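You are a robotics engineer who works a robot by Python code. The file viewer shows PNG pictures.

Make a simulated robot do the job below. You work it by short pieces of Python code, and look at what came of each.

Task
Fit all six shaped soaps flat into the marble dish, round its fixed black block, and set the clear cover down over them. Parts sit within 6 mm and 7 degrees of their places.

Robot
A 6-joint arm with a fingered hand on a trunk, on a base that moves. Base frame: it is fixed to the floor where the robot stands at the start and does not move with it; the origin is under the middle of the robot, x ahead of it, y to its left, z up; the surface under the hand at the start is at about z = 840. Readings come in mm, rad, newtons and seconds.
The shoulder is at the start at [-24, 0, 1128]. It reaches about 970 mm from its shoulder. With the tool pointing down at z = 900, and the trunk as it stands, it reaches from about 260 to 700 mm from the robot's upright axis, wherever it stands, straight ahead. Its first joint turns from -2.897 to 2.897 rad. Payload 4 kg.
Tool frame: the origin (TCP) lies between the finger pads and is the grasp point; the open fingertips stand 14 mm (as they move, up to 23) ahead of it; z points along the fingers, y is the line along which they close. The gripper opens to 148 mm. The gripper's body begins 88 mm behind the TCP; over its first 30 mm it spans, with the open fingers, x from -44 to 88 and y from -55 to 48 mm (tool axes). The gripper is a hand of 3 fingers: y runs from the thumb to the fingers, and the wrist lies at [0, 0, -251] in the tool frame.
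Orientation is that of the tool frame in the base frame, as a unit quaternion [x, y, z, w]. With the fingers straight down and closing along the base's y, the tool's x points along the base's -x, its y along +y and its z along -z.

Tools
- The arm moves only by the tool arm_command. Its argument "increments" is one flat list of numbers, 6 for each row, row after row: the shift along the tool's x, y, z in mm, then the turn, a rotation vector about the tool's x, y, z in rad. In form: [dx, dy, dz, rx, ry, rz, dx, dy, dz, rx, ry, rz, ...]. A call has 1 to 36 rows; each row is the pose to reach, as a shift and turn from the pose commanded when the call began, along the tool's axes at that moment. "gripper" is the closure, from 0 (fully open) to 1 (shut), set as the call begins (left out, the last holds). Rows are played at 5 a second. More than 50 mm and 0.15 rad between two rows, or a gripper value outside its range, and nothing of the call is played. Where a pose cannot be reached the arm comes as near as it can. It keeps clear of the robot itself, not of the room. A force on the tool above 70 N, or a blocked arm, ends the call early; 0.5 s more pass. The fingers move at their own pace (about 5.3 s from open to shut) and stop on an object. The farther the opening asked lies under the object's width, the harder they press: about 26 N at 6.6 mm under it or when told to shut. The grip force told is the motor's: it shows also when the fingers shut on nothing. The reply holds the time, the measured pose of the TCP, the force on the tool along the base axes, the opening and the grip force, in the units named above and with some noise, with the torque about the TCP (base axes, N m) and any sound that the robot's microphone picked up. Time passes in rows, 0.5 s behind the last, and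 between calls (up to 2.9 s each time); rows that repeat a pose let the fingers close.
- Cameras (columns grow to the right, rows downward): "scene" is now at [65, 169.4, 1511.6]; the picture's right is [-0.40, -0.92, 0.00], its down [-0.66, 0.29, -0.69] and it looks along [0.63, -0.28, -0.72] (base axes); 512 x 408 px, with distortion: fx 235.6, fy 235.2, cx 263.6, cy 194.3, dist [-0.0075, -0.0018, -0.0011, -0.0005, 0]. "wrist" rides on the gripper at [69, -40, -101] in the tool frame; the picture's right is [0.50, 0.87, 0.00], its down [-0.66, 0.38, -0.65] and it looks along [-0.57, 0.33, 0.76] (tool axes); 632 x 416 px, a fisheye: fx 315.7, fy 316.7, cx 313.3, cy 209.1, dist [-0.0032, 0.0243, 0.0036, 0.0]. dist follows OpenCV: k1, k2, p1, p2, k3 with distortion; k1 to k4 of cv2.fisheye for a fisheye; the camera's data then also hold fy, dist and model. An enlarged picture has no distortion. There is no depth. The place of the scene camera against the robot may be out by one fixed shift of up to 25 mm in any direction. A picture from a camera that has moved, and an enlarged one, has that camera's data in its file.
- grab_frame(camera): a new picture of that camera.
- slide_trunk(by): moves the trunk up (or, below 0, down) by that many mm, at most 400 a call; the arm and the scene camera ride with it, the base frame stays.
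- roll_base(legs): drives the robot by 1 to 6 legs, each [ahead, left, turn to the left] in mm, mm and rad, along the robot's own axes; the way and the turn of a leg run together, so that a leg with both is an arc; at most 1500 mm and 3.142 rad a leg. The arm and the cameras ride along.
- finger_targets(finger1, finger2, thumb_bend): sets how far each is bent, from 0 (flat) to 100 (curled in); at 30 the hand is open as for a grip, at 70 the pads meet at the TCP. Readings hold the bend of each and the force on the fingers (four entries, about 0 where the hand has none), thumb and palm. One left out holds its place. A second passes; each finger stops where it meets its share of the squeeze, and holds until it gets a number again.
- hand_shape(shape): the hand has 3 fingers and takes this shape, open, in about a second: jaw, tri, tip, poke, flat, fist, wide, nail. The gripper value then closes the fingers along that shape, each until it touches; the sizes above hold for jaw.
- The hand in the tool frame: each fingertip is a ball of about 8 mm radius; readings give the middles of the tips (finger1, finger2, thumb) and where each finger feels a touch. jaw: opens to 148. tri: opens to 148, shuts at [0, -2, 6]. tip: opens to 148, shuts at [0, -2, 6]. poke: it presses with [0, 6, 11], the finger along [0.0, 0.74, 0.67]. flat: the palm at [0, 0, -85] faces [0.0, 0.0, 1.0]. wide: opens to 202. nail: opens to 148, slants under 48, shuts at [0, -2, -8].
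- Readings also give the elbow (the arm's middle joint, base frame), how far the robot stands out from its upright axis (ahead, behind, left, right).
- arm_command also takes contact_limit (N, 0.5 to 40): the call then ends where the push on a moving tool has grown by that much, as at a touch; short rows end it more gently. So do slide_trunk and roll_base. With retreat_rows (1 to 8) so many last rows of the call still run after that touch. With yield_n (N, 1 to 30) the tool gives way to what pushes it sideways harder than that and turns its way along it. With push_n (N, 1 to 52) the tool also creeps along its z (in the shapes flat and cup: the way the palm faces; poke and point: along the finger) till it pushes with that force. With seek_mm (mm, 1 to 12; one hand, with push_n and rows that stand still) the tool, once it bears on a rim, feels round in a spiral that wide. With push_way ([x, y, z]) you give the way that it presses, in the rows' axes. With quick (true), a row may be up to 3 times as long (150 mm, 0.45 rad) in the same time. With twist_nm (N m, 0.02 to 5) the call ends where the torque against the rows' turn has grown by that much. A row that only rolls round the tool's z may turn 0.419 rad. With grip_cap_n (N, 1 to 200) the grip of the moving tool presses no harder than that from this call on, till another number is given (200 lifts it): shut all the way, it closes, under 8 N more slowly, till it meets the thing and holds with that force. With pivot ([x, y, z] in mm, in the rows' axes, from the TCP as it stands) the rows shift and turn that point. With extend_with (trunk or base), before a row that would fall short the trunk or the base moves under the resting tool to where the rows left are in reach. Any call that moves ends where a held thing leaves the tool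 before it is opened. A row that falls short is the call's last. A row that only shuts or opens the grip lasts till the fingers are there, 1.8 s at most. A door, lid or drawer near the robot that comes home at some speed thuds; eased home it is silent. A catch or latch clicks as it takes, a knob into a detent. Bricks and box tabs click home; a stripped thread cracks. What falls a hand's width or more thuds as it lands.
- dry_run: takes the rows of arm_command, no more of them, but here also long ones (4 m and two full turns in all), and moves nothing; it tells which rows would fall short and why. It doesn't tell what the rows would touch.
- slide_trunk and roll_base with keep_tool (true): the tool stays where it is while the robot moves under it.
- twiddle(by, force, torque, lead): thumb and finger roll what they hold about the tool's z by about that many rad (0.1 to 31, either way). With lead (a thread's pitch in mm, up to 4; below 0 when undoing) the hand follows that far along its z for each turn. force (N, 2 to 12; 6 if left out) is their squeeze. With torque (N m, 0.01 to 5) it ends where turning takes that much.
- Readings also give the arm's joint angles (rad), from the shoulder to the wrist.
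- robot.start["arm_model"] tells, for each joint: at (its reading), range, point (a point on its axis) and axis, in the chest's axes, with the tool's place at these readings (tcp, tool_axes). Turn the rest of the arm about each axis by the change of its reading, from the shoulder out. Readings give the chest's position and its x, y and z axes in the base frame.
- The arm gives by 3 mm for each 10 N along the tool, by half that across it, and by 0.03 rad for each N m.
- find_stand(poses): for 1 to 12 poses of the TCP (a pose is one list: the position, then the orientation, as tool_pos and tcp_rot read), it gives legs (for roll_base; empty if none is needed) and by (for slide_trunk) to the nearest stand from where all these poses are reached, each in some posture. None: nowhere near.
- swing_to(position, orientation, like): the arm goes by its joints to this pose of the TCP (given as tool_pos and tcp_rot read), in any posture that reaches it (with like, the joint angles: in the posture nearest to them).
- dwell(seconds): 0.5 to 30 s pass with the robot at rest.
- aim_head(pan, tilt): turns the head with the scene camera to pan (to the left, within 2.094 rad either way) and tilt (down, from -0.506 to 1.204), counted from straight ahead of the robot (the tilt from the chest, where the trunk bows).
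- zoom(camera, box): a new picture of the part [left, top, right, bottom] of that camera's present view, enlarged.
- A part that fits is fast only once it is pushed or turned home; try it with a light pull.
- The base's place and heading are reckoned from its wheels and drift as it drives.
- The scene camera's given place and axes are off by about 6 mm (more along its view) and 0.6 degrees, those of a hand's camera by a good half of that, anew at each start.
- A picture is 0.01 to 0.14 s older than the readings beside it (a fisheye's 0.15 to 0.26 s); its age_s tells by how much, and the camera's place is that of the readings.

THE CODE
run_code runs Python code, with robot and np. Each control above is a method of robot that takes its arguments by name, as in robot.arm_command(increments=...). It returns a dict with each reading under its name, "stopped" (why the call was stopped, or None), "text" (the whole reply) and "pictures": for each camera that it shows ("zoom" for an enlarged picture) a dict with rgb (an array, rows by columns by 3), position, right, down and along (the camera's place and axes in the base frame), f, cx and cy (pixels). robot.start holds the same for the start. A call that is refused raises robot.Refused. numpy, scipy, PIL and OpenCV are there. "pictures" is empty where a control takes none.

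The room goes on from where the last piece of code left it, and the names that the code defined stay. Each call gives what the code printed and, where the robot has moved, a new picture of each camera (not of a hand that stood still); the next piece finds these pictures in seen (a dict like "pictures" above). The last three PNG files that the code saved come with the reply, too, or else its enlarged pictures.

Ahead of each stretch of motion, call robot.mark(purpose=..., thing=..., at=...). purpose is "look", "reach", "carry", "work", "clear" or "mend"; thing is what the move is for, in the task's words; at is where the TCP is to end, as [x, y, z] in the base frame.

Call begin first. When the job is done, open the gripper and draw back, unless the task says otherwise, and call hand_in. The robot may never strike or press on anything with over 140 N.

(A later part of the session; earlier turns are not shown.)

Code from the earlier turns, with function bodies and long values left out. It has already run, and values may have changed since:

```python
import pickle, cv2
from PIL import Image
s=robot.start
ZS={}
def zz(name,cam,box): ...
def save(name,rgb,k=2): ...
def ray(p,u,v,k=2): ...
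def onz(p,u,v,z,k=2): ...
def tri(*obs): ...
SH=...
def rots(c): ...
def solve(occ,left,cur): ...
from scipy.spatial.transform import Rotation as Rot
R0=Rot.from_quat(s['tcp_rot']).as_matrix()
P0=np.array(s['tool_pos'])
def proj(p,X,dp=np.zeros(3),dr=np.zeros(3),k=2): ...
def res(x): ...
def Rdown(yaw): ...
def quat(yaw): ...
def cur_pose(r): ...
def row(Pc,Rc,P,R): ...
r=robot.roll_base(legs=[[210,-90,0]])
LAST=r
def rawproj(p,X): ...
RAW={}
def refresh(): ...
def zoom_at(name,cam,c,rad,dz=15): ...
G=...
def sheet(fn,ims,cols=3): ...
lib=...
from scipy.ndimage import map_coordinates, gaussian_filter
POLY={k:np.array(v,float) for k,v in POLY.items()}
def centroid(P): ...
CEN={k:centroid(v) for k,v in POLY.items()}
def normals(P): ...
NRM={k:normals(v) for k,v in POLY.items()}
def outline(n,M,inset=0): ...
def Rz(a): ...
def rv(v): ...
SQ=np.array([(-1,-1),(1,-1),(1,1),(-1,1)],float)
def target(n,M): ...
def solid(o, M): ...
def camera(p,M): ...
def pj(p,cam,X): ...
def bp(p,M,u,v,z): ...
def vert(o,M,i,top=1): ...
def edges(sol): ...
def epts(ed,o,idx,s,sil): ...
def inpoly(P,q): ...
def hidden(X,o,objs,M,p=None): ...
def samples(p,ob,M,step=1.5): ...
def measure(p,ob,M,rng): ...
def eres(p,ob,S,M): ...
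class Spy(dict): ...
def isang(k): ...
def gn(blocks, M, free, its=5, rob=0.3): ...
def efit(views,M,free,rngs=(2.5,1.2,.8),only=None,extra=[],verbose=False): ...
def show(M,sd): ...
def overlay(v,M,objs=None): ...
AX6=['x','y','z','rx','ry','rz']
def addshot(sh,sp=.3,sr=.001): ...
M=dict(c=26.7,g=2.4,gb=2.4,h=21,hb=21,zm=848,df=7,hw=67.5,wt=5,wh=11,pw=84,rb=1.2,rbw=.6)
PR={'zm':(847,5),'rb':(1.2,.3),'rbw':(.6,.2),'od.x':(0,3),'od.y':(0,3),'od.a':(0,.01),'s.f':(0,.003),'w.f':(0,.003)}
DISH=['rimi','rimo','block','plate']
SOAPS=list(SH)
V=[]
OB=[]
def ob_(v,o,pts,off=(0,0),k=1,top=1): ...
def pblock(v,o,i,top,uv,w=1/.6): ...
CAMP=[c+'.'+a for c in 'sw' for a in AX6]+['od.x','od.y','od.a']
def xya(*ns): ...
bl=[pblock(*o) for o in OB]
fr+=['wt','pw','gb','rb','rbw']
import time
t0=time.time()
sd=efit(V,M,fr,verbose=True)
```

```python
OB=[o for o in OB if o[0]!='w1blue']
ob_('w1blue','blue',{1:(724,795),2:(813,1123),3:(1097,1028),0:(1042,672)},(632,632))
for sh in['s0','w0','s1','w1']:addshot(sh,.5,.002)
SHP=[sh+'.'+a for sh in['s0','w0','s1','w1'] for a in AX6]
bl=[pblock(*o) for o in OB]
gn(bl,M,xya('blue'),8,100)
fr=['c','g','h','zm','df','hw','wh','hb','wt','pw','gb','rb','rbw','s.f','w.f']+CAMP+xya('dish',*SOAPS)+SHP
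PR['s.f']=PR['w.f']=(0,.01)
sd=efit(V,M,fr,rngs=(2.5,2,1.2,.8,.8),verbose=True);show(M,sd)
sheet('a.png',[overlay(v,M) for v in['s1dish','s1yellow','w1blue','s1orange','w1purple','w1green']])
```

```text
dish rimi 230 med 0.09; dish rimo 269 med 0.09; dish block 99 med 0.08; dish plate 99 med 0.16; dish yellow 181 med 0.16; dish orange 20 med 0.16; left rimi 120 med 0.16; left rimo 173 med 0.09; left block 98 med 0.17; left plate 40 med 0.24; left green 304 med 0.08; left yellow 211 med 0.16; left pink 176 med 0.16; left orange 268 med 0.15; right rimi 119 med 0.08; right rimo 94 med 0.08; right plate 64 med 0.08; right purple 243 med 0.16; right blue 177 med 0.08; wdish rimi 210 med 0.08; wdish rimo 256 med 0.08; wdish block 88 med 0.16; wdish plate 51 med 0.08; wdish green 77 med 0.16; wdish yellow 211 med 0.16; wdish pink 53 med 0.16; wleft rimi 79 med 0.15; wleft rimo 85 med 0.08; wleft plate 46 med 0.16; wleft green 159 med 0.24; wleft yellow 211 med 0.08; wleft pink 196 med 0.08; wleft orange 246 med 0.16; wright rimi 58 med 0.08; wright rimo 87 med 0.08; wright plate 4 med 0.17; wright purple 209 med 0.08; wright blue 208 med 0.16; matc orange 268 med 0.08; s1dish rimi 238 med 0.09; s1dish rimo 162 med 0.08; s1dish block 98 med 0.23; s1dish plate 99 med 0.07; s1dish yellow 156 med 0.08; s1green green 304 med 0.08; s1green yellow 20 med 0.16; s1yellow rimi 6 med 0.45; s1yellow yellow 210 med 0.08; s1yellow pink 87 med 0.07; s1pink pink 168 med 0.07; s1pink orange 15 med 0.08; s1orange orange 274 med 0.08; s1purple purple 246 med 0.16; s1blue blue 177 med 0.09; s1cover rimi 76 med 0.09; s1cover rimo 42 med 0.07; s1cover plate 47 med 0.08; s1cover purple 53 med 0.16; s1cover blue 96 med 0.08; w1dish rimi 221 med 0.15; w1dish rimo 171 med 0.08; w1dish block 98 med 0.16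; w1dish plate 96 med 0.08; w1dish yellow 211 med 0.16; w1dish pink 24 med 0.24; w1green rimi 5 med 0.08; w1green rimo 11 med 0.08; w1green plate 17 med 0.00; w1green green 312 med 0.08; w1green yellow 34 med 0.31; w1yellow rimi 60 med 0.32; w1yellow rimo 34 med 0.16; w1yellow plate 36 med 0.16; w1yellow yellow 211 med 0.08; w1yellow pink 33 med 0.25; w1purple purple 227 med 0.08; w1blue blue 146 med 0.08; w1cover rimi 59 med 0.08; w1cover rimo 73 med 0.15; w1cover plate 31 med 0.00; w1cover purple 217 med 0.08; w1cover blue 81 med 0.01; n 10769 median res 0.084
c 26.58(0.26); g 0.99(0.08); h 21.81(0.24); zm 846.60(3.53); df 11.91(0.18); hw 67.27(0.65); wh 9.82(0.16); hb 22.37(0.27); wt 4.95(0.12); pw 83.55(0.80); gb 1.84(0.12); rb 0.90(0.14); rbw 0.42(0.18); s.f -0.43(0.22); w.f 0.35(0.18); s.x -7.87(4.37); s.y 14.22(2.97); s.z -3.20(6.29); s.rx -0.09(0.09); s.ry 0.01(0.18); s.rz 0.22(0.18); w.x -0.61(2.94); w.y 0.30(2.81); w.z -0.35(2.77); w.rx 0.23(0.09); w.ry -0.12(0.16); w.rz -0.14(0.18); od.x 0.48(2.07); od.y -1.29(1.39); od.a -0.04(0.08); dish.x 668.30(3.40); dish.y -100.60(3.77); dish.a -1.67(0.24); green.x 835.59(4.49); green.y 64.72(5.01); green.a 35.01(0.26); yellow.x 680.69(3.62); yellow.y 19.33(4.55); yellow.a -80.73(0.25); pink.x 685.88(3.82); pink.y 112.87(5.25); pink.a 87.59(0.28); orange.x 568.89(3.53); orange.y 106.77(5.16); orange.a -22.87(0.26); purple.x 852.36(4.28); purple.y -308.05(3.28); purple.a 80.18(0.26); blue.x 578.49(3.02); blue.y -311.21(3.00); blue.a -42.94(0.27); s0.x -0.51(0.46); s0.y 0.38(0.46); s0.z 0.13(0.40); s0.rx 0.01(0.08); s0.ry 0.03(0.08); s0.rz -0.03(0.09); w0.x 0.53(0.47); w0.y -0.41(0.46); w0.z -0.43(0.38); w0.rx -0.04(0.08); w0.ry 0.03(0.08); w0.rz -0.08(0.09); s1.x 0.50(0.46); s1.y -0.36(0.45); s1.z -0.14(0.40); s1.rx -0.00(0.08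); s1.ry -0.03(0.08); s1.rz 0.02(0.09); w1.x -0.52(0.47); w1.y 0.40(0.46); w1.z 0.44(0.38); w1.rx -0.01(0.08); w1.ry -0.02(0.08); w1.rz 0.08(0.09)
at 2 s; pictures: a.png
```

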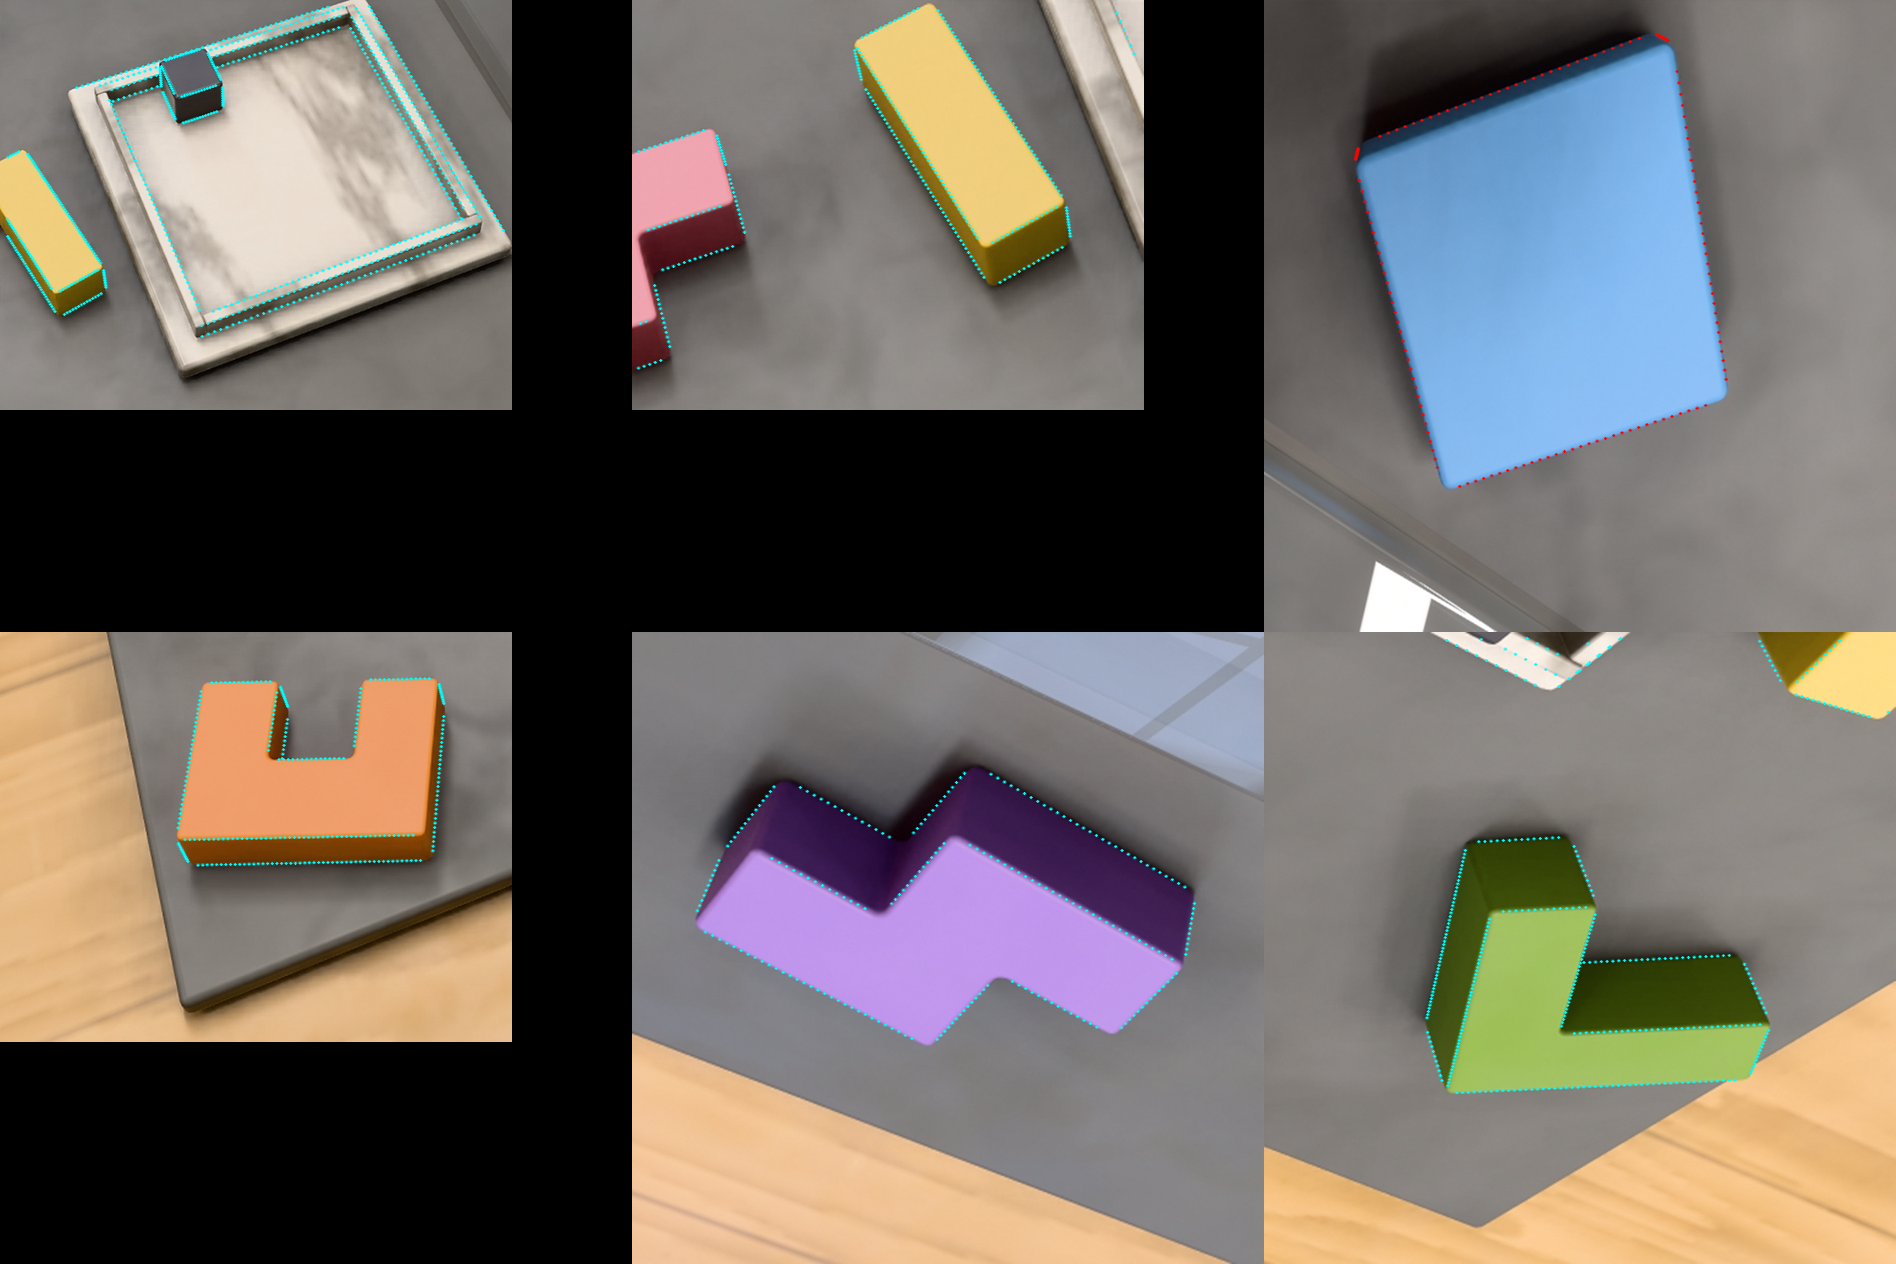

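```python
from scipy.optimize import linprog
def sdist(P,q):
    A=P;B=np.roll(P,-1,0);e=B-A
    t=np.clip(((q[...,None,:]-A)*e).sum(-1)/(e*e).sum(-1),0,1);C=A+t[...,None]*e
    d=np.linalg.norm(q[...,None,:]-C,axis=-1);return d,t,C
OUT={n:outline(n,M) for n in POLY};OFF={n:(CEN[n]-2.5)*M['c'] for n in POLY}
gx=np.arange(-110,110.01,.25);GX,GY=np.meshgrid(gx,gx,indexing='ij')
def search(n):
    P=OUT[n];q=np.stack([GX,GY],-1);D=sdist(P,q)[0].min(-1);D[inpoly(P,q.reshape(-1,2)).reshape(D.shape)]=0
    cs=np.stack(np.meshgrid(np.arange(-32,32.1,1),np.arange(-32,32.1,1),indexing='ij'),-1).reshape(-1,2)
    rs=np.arange(72,8,-.25);RR={}
    for a in range(0,360,3):
        u=np.array([np.cos(np.radians(a)),np.sin(np.radians(a))]);Q=cs[:,None]+rs[None,:,None]*u;ii=np.rint((Q+110)*4).astype(int)
        hit=D[ii[...,0],ii[...,1]]<=8.;RR[a]=np.where(hit.any(1)&~hit[:,0],rs[hit.argmax(1)],np.nan)
    out=[]
    for a in range(0,120,3):
        R3=np.stack([RR[a],RR[a+120],RR[a+240]],1);U=np.array([[np.cos(np.radians(a+k)),np.sin(np.radians(a+k))] for k in(0,120,240)])
        for i in np.where(np.ptp(R3,axis=1)<1.3)[0]:
            B=cs[i]+R3[i][:,None]*U;d,t,C=sdist(P,B);L=np.linalg.norm(np.roll(P,-1,0)-P,axis=1)
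            con=[(k,j) for k in range(3) for j in range(len(P)) if d[k,j]<8.7]
            mg=min(min(t[k,j],1-t[k,j])*L[j] for k,j in con)
            if mg<3.5:continue
            mu_=None
            for mu in(.02,.15,.3,.45,.6,.75):
                cols=[];rad=[]
                for k,j in con:
                    nn=-NRM[n][j];tt=np.array([-nn[1],nn[0]])
                    for sg in(-1,1):
                        f_=nn+sg*mu*tt;cols.append([f_[0],f_[1],C[k,j,0]*f_[1]-C[k,j,1]*f_[0]]);e=np.zeros(3);e[k]=-f_@U[k];rad.append(e)
                rad=np.array(rad).T
                if linprog(np.zeros(len(cols)),A_ub=np.r_[rad,-rad],b_ub=[1,1,1,-.5,-.5,-.5],A_eq=np.array(cols).T,b_eq=[0,0,0]).status==0:mu_=mu;break
            if mu_ is None:continue
            nb=frozenset(m for m in POLY if m!=n and (sdist(OUT[m]+OFF[m],np.r_[B,B+3*U]+OFF[n])[0].min()<10 or inpoly(OUT[m]+OFF[m],B+OFF[n]).any()))
            Cc=np.array([np.mean([C[k,j] for k,j in con if k==kk],0) for kk in range(3)]);bc=np.linalg.solve(np.r_[Cc.T,[np.ones(3)]],[0,0,1])
            out.append(dict(c=cs[i],a=a,r=R3[i].mean(),mu=mu_,mg=mg,nb=nb,B=B,bc=bc,faces=tuple(sorted(j for k,j in con))))
    return out
GS={}
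for n in SOAPS:
    GS[n]=search(n);print(n,len(GS[n]))
    for key in sorted({(tuple(sorted(g['nb'])),g['faces']) for g in GS[n]}):
        g=min([g for g in GS[n] if (tuple(sorted(g['nb'])),g['faces'])==key],key=lambda g:g['mu']-.03*min(g['mg'],9)-.3*g['bc'].min())
        if g['bc'].min()>-.6:print('   ',key,'c',g['c'],'a',g['a'],'r %.1f mu %.2f margin %.1f'%(g['r'],g['mu'],g['mg']),g['bc'])
```

```text
green 43
    (('blue', 'pink'), (0, 0, 4)) c [-22. -23.] a 90 r 27.3 mu 0.60 margin 4.4 [ 1.12 -0.53  0.41]
    (('pink',), (0, 0, 3, 4)) c [ -5. -23.] a 90 r 27.3 mu 0.60 margin 7.9 [ 0.97 -0.01  0.04]
    (('pink',), (0, 0, 4)) c [ -6. -23.] a 90 r 27.3 mu 0.60 margin 9.2 [ 1.12 -0.19  0.07]
    (('pink',), (0, 1, 3)) c [ 12. -12.] a 12 r 25.2 mu 0.75 margin 9.7 [-0.13  0.9   0.24]
    (('pink',), (0, 1, 3, 4)) c [ 13. -13.] a 15 r 24.6 mu 0.02 margin 8.0 [0.02 0.95 0.02]
    (('pink',), (0, 1, 4)) c [ 12. -12.] a 18 r 25.2 mu 0.75 margin 9.7 [ 0.24  0.9  -0.13]
    (('pink',), (1, 1, 3)) c [23.  6.] a 60 r 27.4 mu 0.60 margin 9.2 [-0.19  1.12  0.07]
    (('pink',), (1, 1, 3, 4)) c [23.  5.] a 60 r 27.4 mu 0.60 margin 7.9 [-0.01  0.97  0.04]
yellow 96
    (('blue', 'orange'), (0, 1, 3)) c [  0. -22.] a 30 r 24.4 mu 0.30 margin 12.8 [ 0.67  0.67 -0.34]
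    (('blue', 'orange'), (1, 1, 3)) c [ 7. -4.] a 60 r 27.6 mu 0.60 margin 11.6 [0.33 0.5  0.17]
    (('blue', 'orange'), (1, 3, 3)) c [ -7. -11.] a 0 r 27.6 mu 0.60 margin 4.6 [0.5  0.48 0.02]
    (('orange',), (1, 1, 3)) c [7. 0.] a 60 r 27.6 mu 0.60 margin 15.6 [0.25 0.5  0.25]
    (('orange',), (1, 2, 3)) c [ 0. 22.] a 90 r 24.4 mu 0.30 margin 12.8 [-0.34  0.67  0.67]
    (('orange',), (1, 3, 3)) c [-7.  0.] a 0 r 27.6 mu 0.60 margin 15.6 [0.5  0.25 0.25]
pink 7
    (('green', 'orange'), (0, 1, 3)) c [ 5. -5.] a 12 r 25.2 mu 0.75 margin 9.6 [0.14 0.53 0.33]
    (('green', 'orange'), (0, 1, 3, 4)) c [ 6. -6.] a 15 r 24.6 mu 0.02 margin 7.9 [0.21 0.58 0.21]
    (('green', 'orange'), (0, 1, 4)) c [ 5. -5.] a 18 r 25.2 mu 0.75 margin 9.6 [0.33 0.53 0.14]
orange 14
    (('pink', 'purple', 'yellow'), (0, 5, 7)) c [ 8. -8.] a 45 r 40.6 mu 0.60 margin 6.7 [0.3  0.51 0.19]
    (('pink', 'purple', 'yellow'), (1, 6, 7)) c [8. 8.] a 75 r 40.6 mu 0.60 margin 6.7 [0.19 0.51 0.3 ]
    (('pink', 'yellow'), (1, 6, 7)) c [9. 7.] a 72 r 41.6 mu 0.75 margin 6.7 [0.19 0.53 0.28]
purple 0
blue 0
at 2 s; pictures: none, as the robot has not moved
```

```python
lib2=r'''
LOG=[]
def note(r,quiet=False):
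    global LAST
    LAST=r;LOG.append({k:v for k,v in r.items() if k!='pictures'})
    if not quiet:
        P,R=cur_pose(r);print('pos',P,'yaw %.2f'%np.degrees(yaw_of(R)),'tilt',np.degrees(R[:2,2]),'F',r['ft_force'],'stop',r['stopped'],'w',r['gripper_width'],'grip',r['finger_force'],'bend',r['bend'],'ff',r['finger forces'],'tips',r['fingertips'],'q',r['joint angles'],'chest',r['chest position'])
        ex={k:v for k,v in r.items() if k not in s}
        if ex:print(ex)
    return r
def yaw_of(R):
    y=np.arctan2(-R[0,1],R[1,1]);return y-2*np.pi if y>np.radians(95) else y
def spline(pts,rad=25):
    pts=[np.array(p,float) for p in pts];out=[pts[0]]
    for a,b,c in zip(pts,pts[1:],pts[2:]):
        la,lc=np.linalg.norm(a-b),np.linalg.norm(c-b);p=b+(a-b)/la*min(rad,la/2);q=b+(c-b)/lc*min(rad,lc/2)
        out+=[(1-t)**2*p+2*t*(1-t)*b+t*t*q for t in np.linspace(0,1,12)]
    out=np.array(out+[pts[-1]]);S=np.r_[0,np.cumsum(np.linalg.norm(np.diff(out,axis=0),axis=1)+1e-9)]
    return (lambda u:np.array([np.interp(u*S[-1],S,out[:,k]) for k in range(3)])),S[-1]
def ease(t,a=.3):
    t=np.clip(t,0,1);v=1/(1-a)
    return v*t*t/(2*a) if t<a else 1-v*(1-t)**2/(2*a) if t>1-a else v*(t-a/2)
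def plan(pts,yaw=None,tilt=(0,0),vmax=35,nmin=2,rot=(0,1),rad=25,R1=None):
    Pc,Rc=cur_pose(LAST);y0=yaw_of(Rc);t0=Rot.from_matrix(Rc@Rdown(y0).T).as_rotvec()
    if R1 is not None: yaw=yaw_of(R1);t1=Rot.from_matrix(R1@Rdown(yaw).T).as_rotvec()
    elif yaw is None: yaw=y0;t1=t0
    else: t1=np.r_[tilt,0]
    f,L=spline([Pc]+list(pts),rad)
    for n in range(nmin,37):
        rows=[];Ps=[Pc];Rs=[Rc]
        for t in np.arange(1,n+1)/n:
            w=ease((t-rot[0])/(rot[1]-rot[0]),.2);Ps.append(f(ease(t)));Rs.append(rv(t0+(t1-t0)*w)@Rdown(y0+(yaw-y0)*w));rows.append(row(Pc,Rc,Ps[-1],Rs[-1]))
        if max(np.linalg.norm(a-b) for a,b in zip(Ps,Ps[1:]))<=vmax and max(Rot.from_matrix(a.T@b).magnitude() for a,b in zip(Rs,Rs[1:]))<.146:break
    return [float(x) for r in rows for x in r]
def go(pts,yaw=None,tilt=(0,0),vmax=35,nmin=2,rot=(0,1),rad=25,R1=None,hold=0,**kw):
    inc=plan(pts,yaw,tilt,vmax,nmin,rot,rad,R1);inc+=inc[-6:]*hold
    return note(robot.arm_command(increments=inc,**kw))
def clos(r):return float(1-2*(r-8.2)/148)
def mark(p,t,at):robot.mark(purpose=p,thing=t,at=[round(float(x),1) for x in at])
'''
exec(lib2)
P1,R1_=cur_pose(LAST);w=RAW['wrist'];print(R1_.T@(w['position']-P1),R0.T@(s['pictures']['wrist']['position']-P0))
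a=M['yellow.a'];c=np.array([M['yellow.x'],M['yellow.y'],0])+Rz(a)@[6.9,0,0]
yawY=a+np.pi/2;T=np.r_[c[:2],M['zm']+22+21+25]
print(T,np.degrees(yawY),robot.dry_run(increments=plan([T+[0,0,50],T],yawY,nmin=17))['text'])
mark('reach','yellow soap',[c[0],c[1],M['zm']+29])
r=go([T+[0,-10,50],T],yawY,nmin=17,rad=60,gripper=clos(34))
```

```text
[ 67.94 -41.27 -99.7 ] [  70.68  -40.06 -100.2 ]
[681.8   12.52 914.6 ] 9.272477043336565 every row is in reach
fingertips at the last pose, as now bent (base frame): [[605.0, 41.0, 908.0], [745.0, 64.0, 908.0], [695.0, -69.0, 908.0]]
pos [681.5  12.3 912.8] yaw 9.40 tilt [-0.1  -0.12] F [-0.5, 0.1, 0.0] stop None w 51.2 grip 0.0 bend [56.0, 56.0, 56.0] ff [0.1, 0.0, 0.0, 0.0, 0.0, 0.1] tips [[28.9, 16.3, 5.7], [-29.0, 16.3, 5.4], [-0.4, -33.1, 6.1]] q [-0.215, 0.51, 0.0, 1.817, -0.042, 0.691, -1.492] chest [160.9, -92.2, 1132.5]
{"joints allow a turn about the tool's z of": [4.363, -1.396]}
at 6 s; pictures: scene, wrist
```

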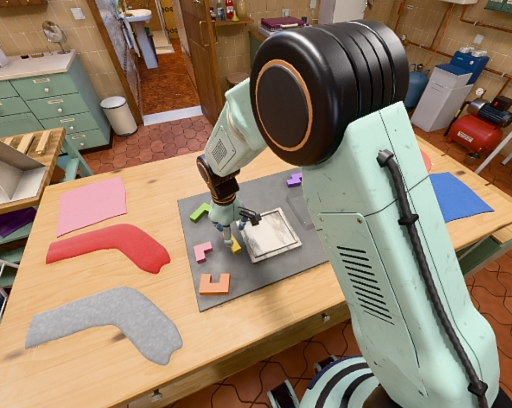

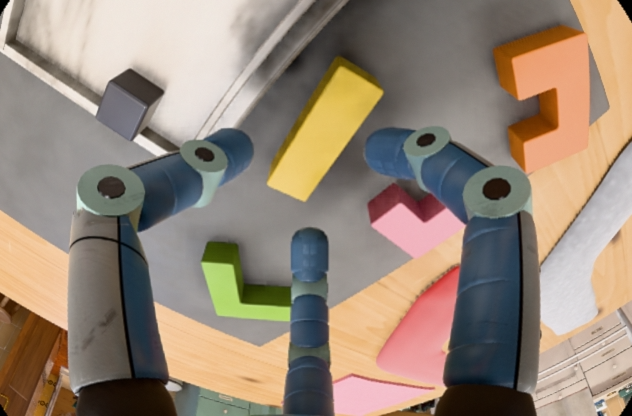

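```python
for i in range(4):
    g=robot.grab_frame(camera='wrist');w=g['pictures']['wrist'];print(list(g.keys()),g['text'],w['position'],list(w['right']),list(w['along']))
P1,R1_=cur_pose(LAST);print(R1_.T@(w['position']-P1))
refresh();print(RAW['scene']['position'],list(RAW['scene']['along']),list(ZS['s1dish']['along']))
print(LAST['text'])
for n in['yellow','green','pink','orange']:
    zoom_at('w2'+n,'wrist',[M[n+'.x'],M[n+'.y'],858],48 if n!='green' else 62,12)
zoom_at('w2dish','wrist',[715,-70,865],55,12)
zoom_at('w2tips','wrist',P1-[0,0,6],42,10)
zoom_at('s2tips','scene',P1+[10,-10,0],60,30)
sheet('a.png',['w2yellow','w2green','w2pink','w2orange','w2dish','w2tips']);save('b.png',ZS['s2tips']['rgb'])
```

```text
['stopped', 'text', 'taken', 'pictures'] taken [ 618.5  -39.2 1012.7] [np.float64(-0.6354), np.float64(0.7722), np.float64(0.0005)] [np.float64(0.5029), np.float64(0.4144), np.float64(-0.7585)]
['stopped', 'text', 'taken', 'pictures'] taken [ 618.5  -39.2 1012.7] [np.float64(-0.6354), np.float64(0.7722), np.float64(0.0005)] [np.float64(0.5029), np.float64(0.4144), np.float64(-0.7585)]
['stopped', 'text', 'taken', 'pictures'] taken [ 618.5  -39.2 1012.7] [np.float64(-0.6354), np.float64(0.7722), np.float64(0.0005)] [np.float64(0.5029), np.float64(0.4144), np.float64(-0.7585)]
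['stopped', 'text', 'taken', 'pictures'] taken [ 618.5  -39.2 1012.7] [np.float64(-0.6354), np.float64(0.7722), np.float64(0.0005)] [np.float64(0.5029), np.float64(0.4144), np.float64(-0.7585)]
[ 70.78 -40.7  -99.67]
[ 279.6   76.8 1511.5] [np.float64(0.6302), np.float64(-0.2782), np.float64(-0.7249)] [np.float64(0.6299), np.float64(-0.278), np.float64(-0.7252)]
time_s: 5.7
tool_pos: [681.5, 12.3, 912.8]
tcp_rot: [-0.082, 0.997, -0.001, -0.001]
ft_force: [-0.5, 0.1, 0.0]
moment: [0.01, 0.02, 0.04]
gripper_width: 51.2
finger_force: 0.0
shape: jaw
bend: [56.0, 56.0, 56.0]
finger forces: [0.1, 0.0, 0.0, 0.0, 0.0, 0.1]
fingertips: [[28.9, 16.3, 5.7], [-29.0, 16.3, 5.4], [-0.4, -33.1, 6.1]]
joint angles: [-0.215, 0.51, 0.0, 1.817, -0.042, 0.691, -1.492]
elbow: [438.6, -47.1, 1406.6]
joints allow a turn about the tool's z of: [4.363, -1.396]
trunk travel left (down, up): [-278.0, 39.0]
robot x, y, heading: [215.8, -90.7, -0.003]
stands out: [528.0, 276.0, 358.0, 260.0]
chest position: [160.9, -92.2, 1132.5]
chest axes: [[0.9916, -0.0033, -0.1294], [0.0033, 1.0, 0.0], [0.1294, -0.0004, 0.9916]]
head pan, tilt: [-0.412, 0.812]
at 6 s; pictures: a.png, b.png
```

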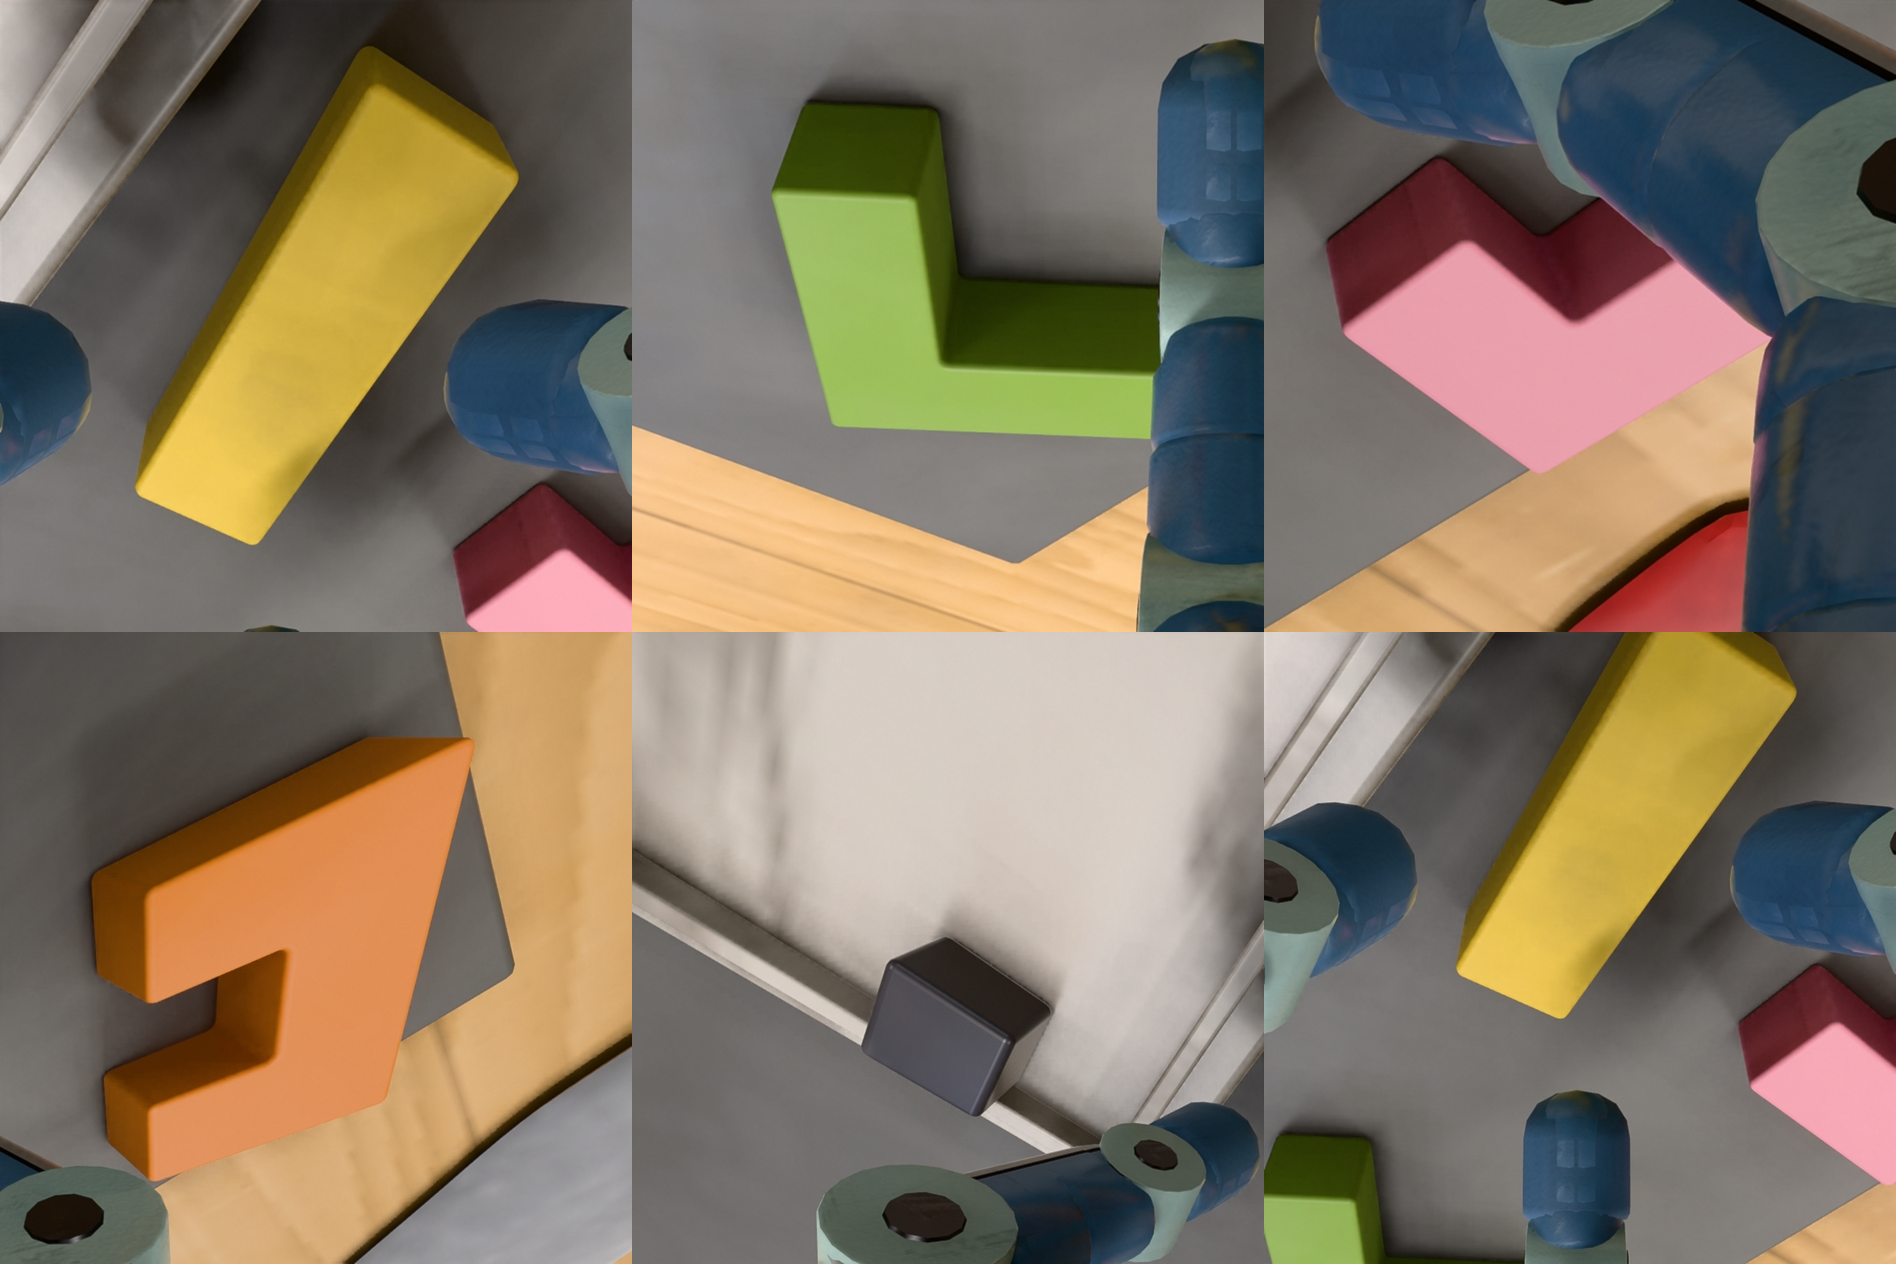

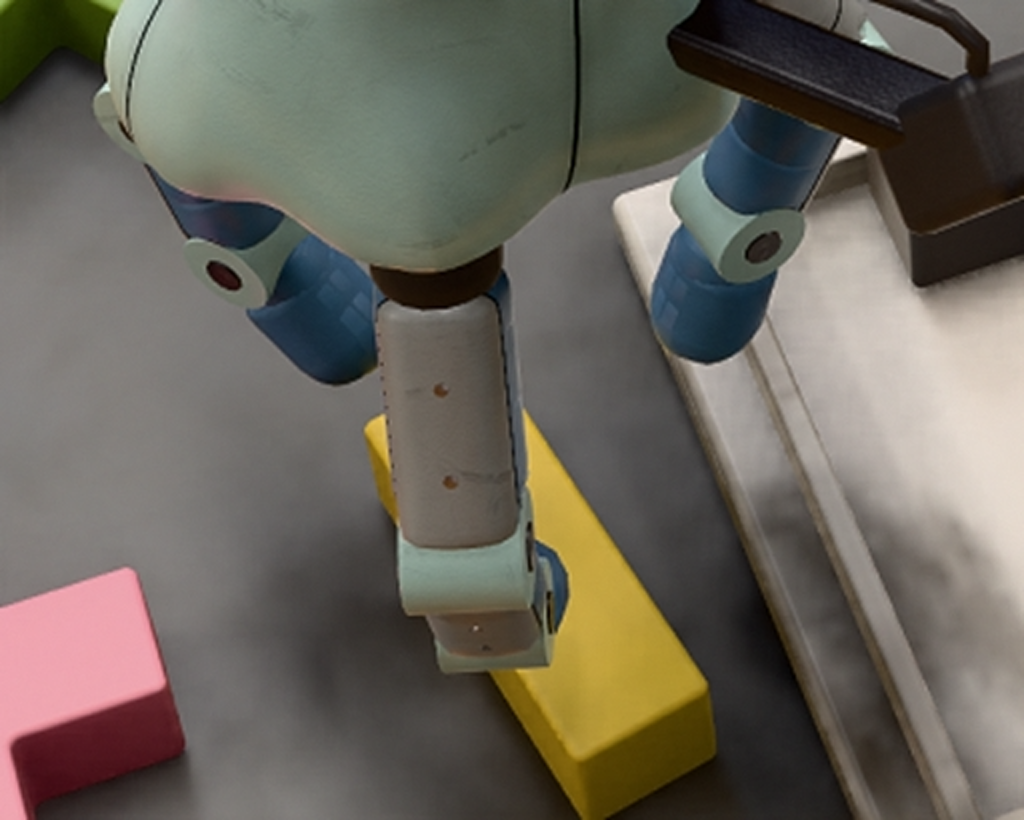

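```python
w=LAST['pictures']['wrist'];print(w['position'],R1_.T@(w['position']-P1),list(w['right']),list(w['along']))
def camR(p):
    u,_,vt=np.linalg.svd(np.array([p['right'],p['down'],p['along']]).T);return u@vt
print(np.round(R1_.T@camR(w),4).tolist(),np.round(R0.T@camR(s['pictures']['wrist']),4).tolist())
def handballs(P,R,tips):
    out=[]
    for t in tips:
        t=np.array(t);r=np.hypot(*t[:2]);u=np.r_[t[:2]/r,0];k=np.clip((r-33)/49,-.5,1.1)
        ch=[t,u*(52+27*k)+[0,0,-13-7*k],u*(66+6*k)+[0,0,-43-5*k],u*40+[0,0,-95]]
        for a,b,rad in zip(ch,ch[1:],(11.5,15,16)):out+=[(P+R@(a+(b-a)*x),rad) for x in np.linspace(0,1,6)]
    return out
def reg(names,shot,objs,P,R,tips,sp=.25,sr=.0007):
    for v in names:
        p=ZS[v];p['shot']=p['cam'][0]+shot;p['objs']=list(objs);p['balls']=handballs(P,R,tips);p['tool']=(P,R);p['tips']=tips
        if p['cam']=='scene':p['balls']+=[(P+R@[0,0,z],58) for z in(-110,-150,-200,-250)]+[(P+R@[69,-40,-115],34),(P+R@[50,-29,-125],24)]
        if p['shot']+'.x' not in M:addshot(p['shot'],sp,sr);SHP.extend(p['shot']+'.'+a for a in AX6)
        if v not in V:V.append(v)
n2=['w2yellow','w2green','w2pink','w2orange','w2dish','w2tips','s2tips']
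reg(n2,'2',DISH+SOAPS,P1,R1_,LAST['fingertips'])
k0=len(OB)
ob_('w2yellow','yellow',{0:(521,178),1:(373,82),2:(134,492),3:(258,548)})
ob_('w2green','green',{0:(772,193),1:(833,427),5:(916,196),4:(941,365)},(632,0))
ob_('w2pink','pink',{1:(1539,474),0:(1342,331),5:(1467,239)},(1264,0))
ob_('w2orange','orange',{0:(474,736),1:(146,893),6:(149,1184),7:(386,1101)},(0,632))
ob_('w2dish','block',{0:(890,962),1:(861,1049),2:(980,1118),3:(1014,1036)},(632,632))
GEO=['c','g','h','zm','df','hw','wh','hb','wt','pw','gb','rb','rbw','s.f','w.f']
fr=GEO+CAMP+xya('dish',*SOAPS)+SHP
sd=efit([v for v in V if v not in n2],M,fr,rngs=(2,1.2),extra=[pblock(*o,w=5) for o in OB[k0:]])
sd=efit(V,M,fr,rngs=(1.5,.8,.8));show(M,sd)
ims=[]
for v in['w2tips','s2tips','w2yellow']:
    im=overlay(v,M);p=ZS[v];cam=camera(p,M)
    for t in LAST['fingertips']:
        X=P1+R1_@t;uv=pj(p,cam,X)[0];cv2.circle(im,(int(uv[0]),int(uv[1])),int(8*cam[2]/((X-cam[0])@cam[1][:,2])),(255,0,0),1)
    ims.append(im)
sheet('a.png',ims)
```

```text
Traceback (most recent call last):
  File "code16", line 2, in <module>
    w=LAST['pictures']['wrist'];print(w['position'],R1_.T@(w['position']-P1),list(w['right']),list(w['along']))
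      ~~~~~~~~~~~~~~~~^^^^^^^^^
KeyError: 'wrist'
at 6 s; pictures: none, as the robot has not moved
```

```python
w=RAW['wrist']
def camR(p):
    u,_,vt=np.linalg.svd(np.array([p['right'],p['down'],p['along']]).T);return u@vt
print(np.round(R1_.T@camR(w),4).tolist(),np.round(R0.T@camR(s['pictures']['wrist']),4).tolist())
def handballs(P,R,tips):
    out=[]
    for t in tips:
        t=np.array(t);r=np.hypot(*t[:2]);u=np.r_[t[:2]/r,0];k=np.clip((r-33)/49,-.5,1.1)
        ch=[t,u*(52+27*k)+[0,0,-13-7*k],u*(66+6*k)+[0,0,-43-5*k],u*40+[0,0,-95]]
        for a,b,rad in zip(ch,ch[1:],(11.5,15,16)):out+=[(P+R@(a+(b-a)*x),rad) for x in np.linspace(0,1,6)]
    return out
def reg(names,shot,objs,P,R,tips,sp=.25,sr=.0007):
    for v in names:
        p=ZS[v];p['shot']=p['cam'][0]+shot;p['objs']=list(objs);p['balls']=handballs(P,R,tips);p['tool']=(P,R);p['tips']=tips
        if p['cam']=='scene':p['balls']+=[(P+R@[0,0,z],58) for z in(-110,-150,-200,-250)]+[(P+R@[69,-40,-115],34),(P+R@[50,-29,-125],24)]
        if p['shot']+'.x' not in M:addshot(p['shot'],sp,sr);SHP.extend(p['shot']+'.'+a for a in AX6)
        if v not in V:V.append(v)
n2=['w2yellow','w2green','w2pink','w2orange','w2dish','w2tips','s2tips']
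reg(n2,'2',DISH+SOAPS,P1,R1_,LAST['fingertips'])
k0=len(OB)
ob_('w2yellow','yellow',{0:(521,178),1:(373,82),2:(134,492),3:(258,548)})
ob_('w2green','green',{0:(772,193),1:(833,427),5:(916,196),4:(941,365)},(632,0))
ob_('w2pink','pink',{1:(1539,474),0:(1342,331),5:(1467,239)},(1264,0))
ob_('w2orange','orange',{0:(474,736),1:(146,893),6:(149,1184),7:(386,1101)},(0,632))
ob_('w2dish','block',{0:(890,962),1:(861,1049),2:(980,1118),3:(1014,1036)},(632,632))
GEO=['c','g','h','zm','df','hw','wh','hb','wt','pw','gb','rb','rbw','s.f','w.f']
fr=GEO+CAMP+xya('dish',*SOAPS)+SHP
sd=efit([v for v in V if v not in n2],M,fr,rngs=(2,1.2),extra=[pblock(*o,w=5) for o in OB[k0:]])
sd=efit(V,M,fr,rngs=(1.5,.8,.8));show(M,sd)
def ovt(v):
    im=overlay(v,M);p=ZS[v];cam=camera(p,M);P,R=p['tool']
    for t in p['tips']:
        X=P+R@t;d=X-cam[0];d/=np.linalg.norm(d);e1=np.cross(d,[0,0,1.]);e1/=np.linalg.norm(e1);e2=np.cross(d,e1)
        for u in pj(p,cam,[X+8*(e1*np.cos(a)+e2*np.sin(a)) for a in np.arange(0,6.28,.15)]):cv2.circle(im,(int(u[0]*16),int(u[1]*16)),16,(255,0,0),-1,cv2.LINE_AA,4)
    return im
sheet('a.png',[ovt(v) for v in['w2tips','s2tips','w2yellow']])
```

```text
[[0.5007, -0.6553, -0.5655], [0.8656, 0.3783, 0.328], [-0.001, -0.6538, 0.7567]] [[0.4995, -0.6549, -0.5671], [0.8663, 0.3777, 0.3269], [0.0001, -0.6546, 0.756]]
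n 10629 median res 0.111
n 12153 median res 0.088
c 26.12(0.06); g 1.00(0.08); h 21.50(0.13); zm 850.14(2.56); df 11.69(0.14); hw 66.12(0.14); wh 9.77(0.13); hb 22.11(0.16); wt 4.90(0.10); pw 82.23(0.17); gb 1.78(0.11); rb 0.91(0.14); rbw 0.49(0.17); s.f -0.42(0.21); w.f 0.23(0.16); s.x 0.21(2.56); s.y 11.14(2.74); s.z 10.68(2.91); s.rx -0.01(0.06); s.ry -0.17(0.11); s.rz 0.00(0.11); w.x -5.48(2.74); w.y 2.59(2.68); w.z 2.79(2.62); w.rx 0.20(0.06); w.ry -0.11(0.09); w.rz -0.19(0.10); od.x 3.21(0.64); od.y -4.65(0.80); od.a 0.02(0.07); dish.x 670.08(2.77); dish.y -107.83(2.87); dish.a -1.36(0.12); green.x 833.61(2.94); green.y 55.54(3.07); green.a 35.32(0.15); yellow.x 681.63(2.77); yellow.y 10.06(2.86); yellow.a -80.40(0.14); pink.x 686.15(2.77); pink.y 102.02(2.87); pink.a 87.84(0.18); orange.x 571.19(2.65); orange.y 95.40(2.73); orange.a -22.60(0.15); purple.x 852.37(3.06); purple.y -310.95(3.18); purple.a 80.52(0.16); blue.x 582.99(2.77); blue.y -315.37(2.83); blue.a -42.63(0.17); s0.x -0.29(0.46); s0.y 0.49(0.45); s0.z 0.09(0.39); s0.rx 0.05(0.06); s0.ry 0.07(0.05); s0.rz -0.05(0.08); w0.x 0.38(0.46); w0.y -0.62(0.45); w0.z -1.42(0.32); w0.rx -0.10(0.05); w0.ry 0.12(0.05); w0.rz 0.08(0.08); s1.x 0.19(0.44); s1.y -0.42(0.43); s1.z -0.20(0.39); s1.rx 0.01(0.06); s1.ry 0.01(0.05); s1.rz 0.05(0.07); w1.x -0.74(0.44); w1.y -0.45(0.42); w1.z -0.53(0.32); w1.rx -0.06(0.05); w1.ry 0.06(0.05); w1.rz 0.33(0.05); w2.x 0.09(0.25); w2.y 0.27(0.24); w2.z 0.48(0.23); w2.rx 0.02(0.04); w2.ry -0.02(0.04); w2.rz -0.05(0.04); s2.x 0.02(0.25); s2.y -0.02(0.25); s2.z 0.02(0.25); s2.rx -0.01(0.04); s2.ry -0.01(0.04); s2.rz 0.00(0.04)
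at 6 s; pictures: a.png
```

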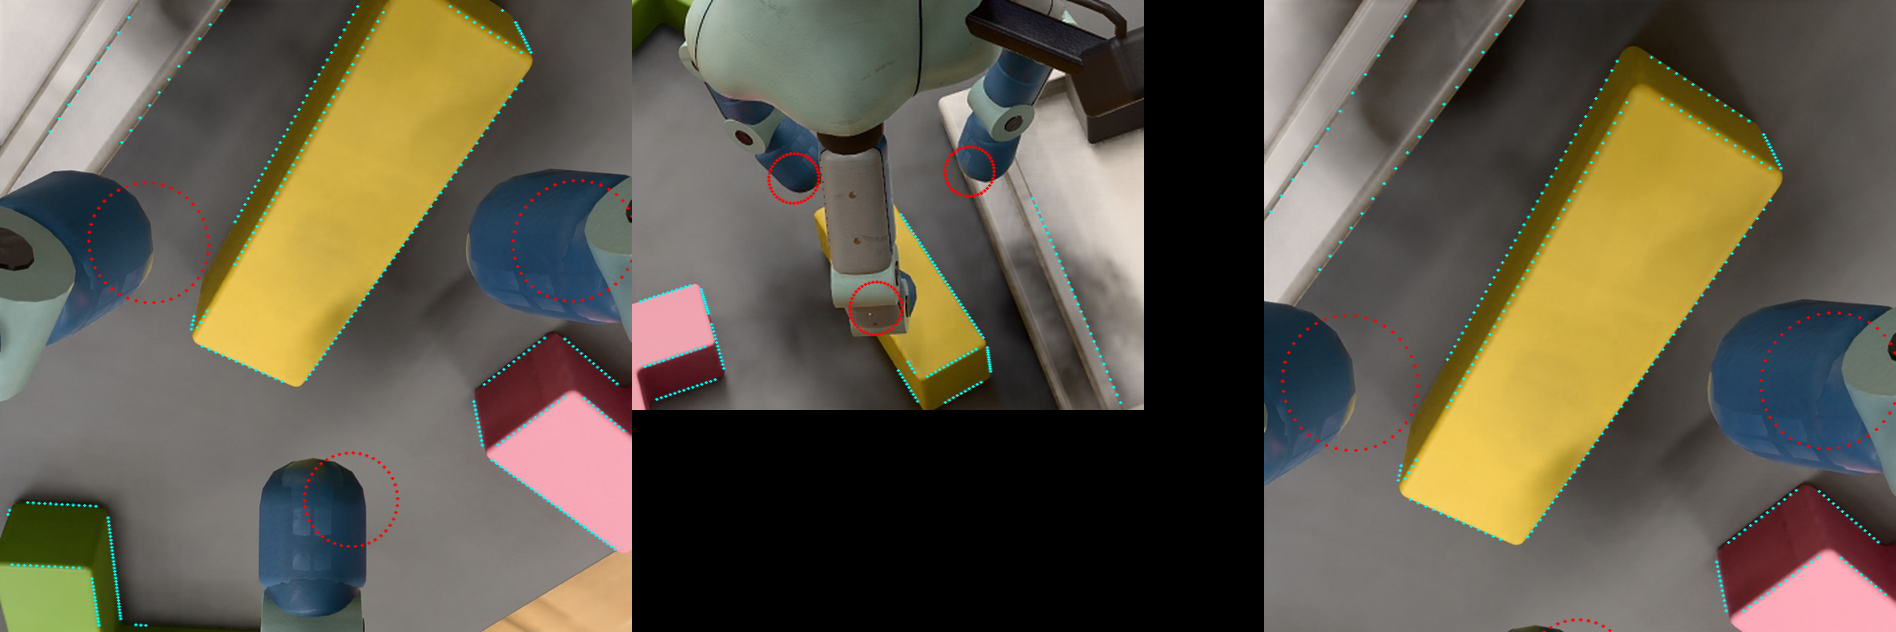

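```python
def tipblock(v,k,uvs,w=1/.5):
    p=ZS[v];P,R=p['tool'];X=P+R@np.array(p['tips'][k]);uvs=np.array(uvs,float)
    ws='w'+p['shot'][1:];C=P+R@[70,-40.4,-100]
    def fn(M):
        o,Rc,f=camera(p,M)
        Xc=C+rv([M[ws+'.r'+a] for a in 'xyz'])@(X-C)+[M[ws+'.'+a] for a in 'xyz']
        d=np.c_[(uvs-[p['cx'],p['cy']])/f,np.ones(len(uvs))]@Rc.T;d/=np.linalg.norm(d,axis=1)[:,None]
        return np.linalg.norm(np.cross(d,Xc-o),axis=1)-M['tr']
    return fn,w
def sil(v,c,a0,span=45,rmax=110):
    im=gaussian_filter(ZS[v]['rgb'].astype(float),(1,1,0));out=[]
    for a in np.radians(np.linspace(a0-span,a0+span,7)):
        t=np.arange(rmax*.3,rmax,.25);q=np.array(c)+t[:,None]*[np.cos(a),np.sin(a)]
        I=map_coordinates(im[...,0],[q[:,1],q[:,0]],order=1);out.append(q[np.argmax(np.gradient(I))])
    return np.array(out)
M['tr']=8.;PR['tr']=(8,.5)
TS=[('w2tips',2,sil('w2tips',(92,238),-25,rmax=75)),('w2tips',0,sil('w2tips',(528,243),195,rmax=75)),('w2tips',1,sil('w2tips',(312,505),-90,rmax=65)),
    ('s2tips',2,sil('s2tips',(353,156),115,rmax=35)),('s2tips',1,sil('s2tips',(166,166),100,35,rmax=35))]
TB=[tipblock(*t) for t in TS]
for sh in['w0','w1']:
    for a in AX6:PR[sh+'.'+a]=(0,.005 if a[0]=='r' else 2)
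fr=GEO+['tr']+CAMP+xya('dish',*SOAPS)+SHP
sd=efit(V,M,fr,rngs=(3,2,1.2,.8),extra=TB);show(M,sd)
for f_,w_ in TB:print(f_(M))
ims=[ovt(v) for v in['w2tips','s2tips']]
for v,k,u in TS:
    for q in u:cv2.circle(ims[v[0]=='s'],(int(q[0]),int(q[1])),2,(0,255,0),-1)
sheet('a.png',ims)
```

```text
n 12173 median res 0.090
c 26.08(0.10); g 0.98(0.08); h 21.45(0.15); zm 849.32(1.22); df 11.61(0.14); hw 66.01(0.26); wh 9.75(0.14); hb 22.10(0.18); wt 4.90(0.10); pw 82.10(0.33); gb 1.78(0.11); rb 0.91(0.14); rbw 0.49(0.17); s.f -0.21(0.21); w.f 0.24(0.17); tr 7.82(0.32); s.x -3.38(1.49); s.y 15.12(0.92); s.z 7.26(3.07); s.rx -0.05(0.06); s.ry -0.19(0.13); s.rz 0.00(0.13); w.x 1.43(0.32); w.y 3.13(0.52); w.z 4.01(1.17); w.rx 0.19(0.07); w.ry -0.19(0.12); w.rz -0.10(0.13); od.x 2.21(1.12); od.y -2.96(1.04); od.a -0.08(0.11); dish.x 666.45(0.65); dish.y -102.01(0.54); dish.a -1.41(0.17); green.x 829.92(0.97); green.y 61.01(0.71); green.a 35.27(0.19); yellow.x 678.08(0.60); yellow.y 15.73(0.45); yellow.a -80.44(0.18); pink.x 682.73(0.69); pink.y 107.60(0.65); pink.a 87.77(0.22); orange.x 567.89(0.73); orange.y 101.11(0.70); orange.a -22.67(0.19); purple.x 848.10(1.31); purple.y -304.81(1.35); purple.a 80.46(0.20); blue.x 579.25(1.08); blue.y -309.15(1.23); blue.a -42.66(0.20); s0.x -0.00(0.49); s0.y 0.08(0.49); s0.z 0.03(0.39); s0.rx 0.02(0.06); s0.ry 0.03(0.05); s0.rz -0.02(0.10); w0.x 1.06(1.25); w0.y -2.55(1.32); w0.z -2.73(0.70); w0.rx -0.03(0.06); w0.ry 0.09(0.06); w0.rz 0.30(0.12); s1.x -0.09(0.46); s1.y -0.06(0.45); s1.z -0.08(0.39); s1.rx 0.02(0.06); s1.ry 0.00(0.05); s1.rz -0.01(0.08); w1.x -2.15(1.02); w1.y -0.85(1.23); w1.z -1.74(0.70); w1.rx -0.02(0.07); w1.ry 0.03(0.06); w1.rz 0.41(0.06); w2.x 0.02(0.25); w2.y 0.05(0.25); w2.z 0.07(0.25); w2.rx -0.01(0.04); w2.ry -0.00(0.04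); w2.rz -0.02(0.04); s2.x 0.02(0.25); s2.y -0.00(0.25); s2.z 0.01(0.25); s2.rx -0.00(0.04); s2.ry -0.00(0.04); s2.rz 0.01(0.04)
[ 0.53  0.05 -0.13 -0.44 -0.5  -0.53 -0.9 ]
[ 0.29  0.   -0.4  -0.11 -0.08  0.07  0.35]
[ 0.15 -0.38 -0.74 -0.68 -0.68 -0.27  0.23]
[ 0.76  0.73  0.27 -0.02  0.04 -0.32 -0.54]
[1.06 1.59 2.22 2.33 2.45 2.66 2.79]
at 6 s; pictures: a.png
```

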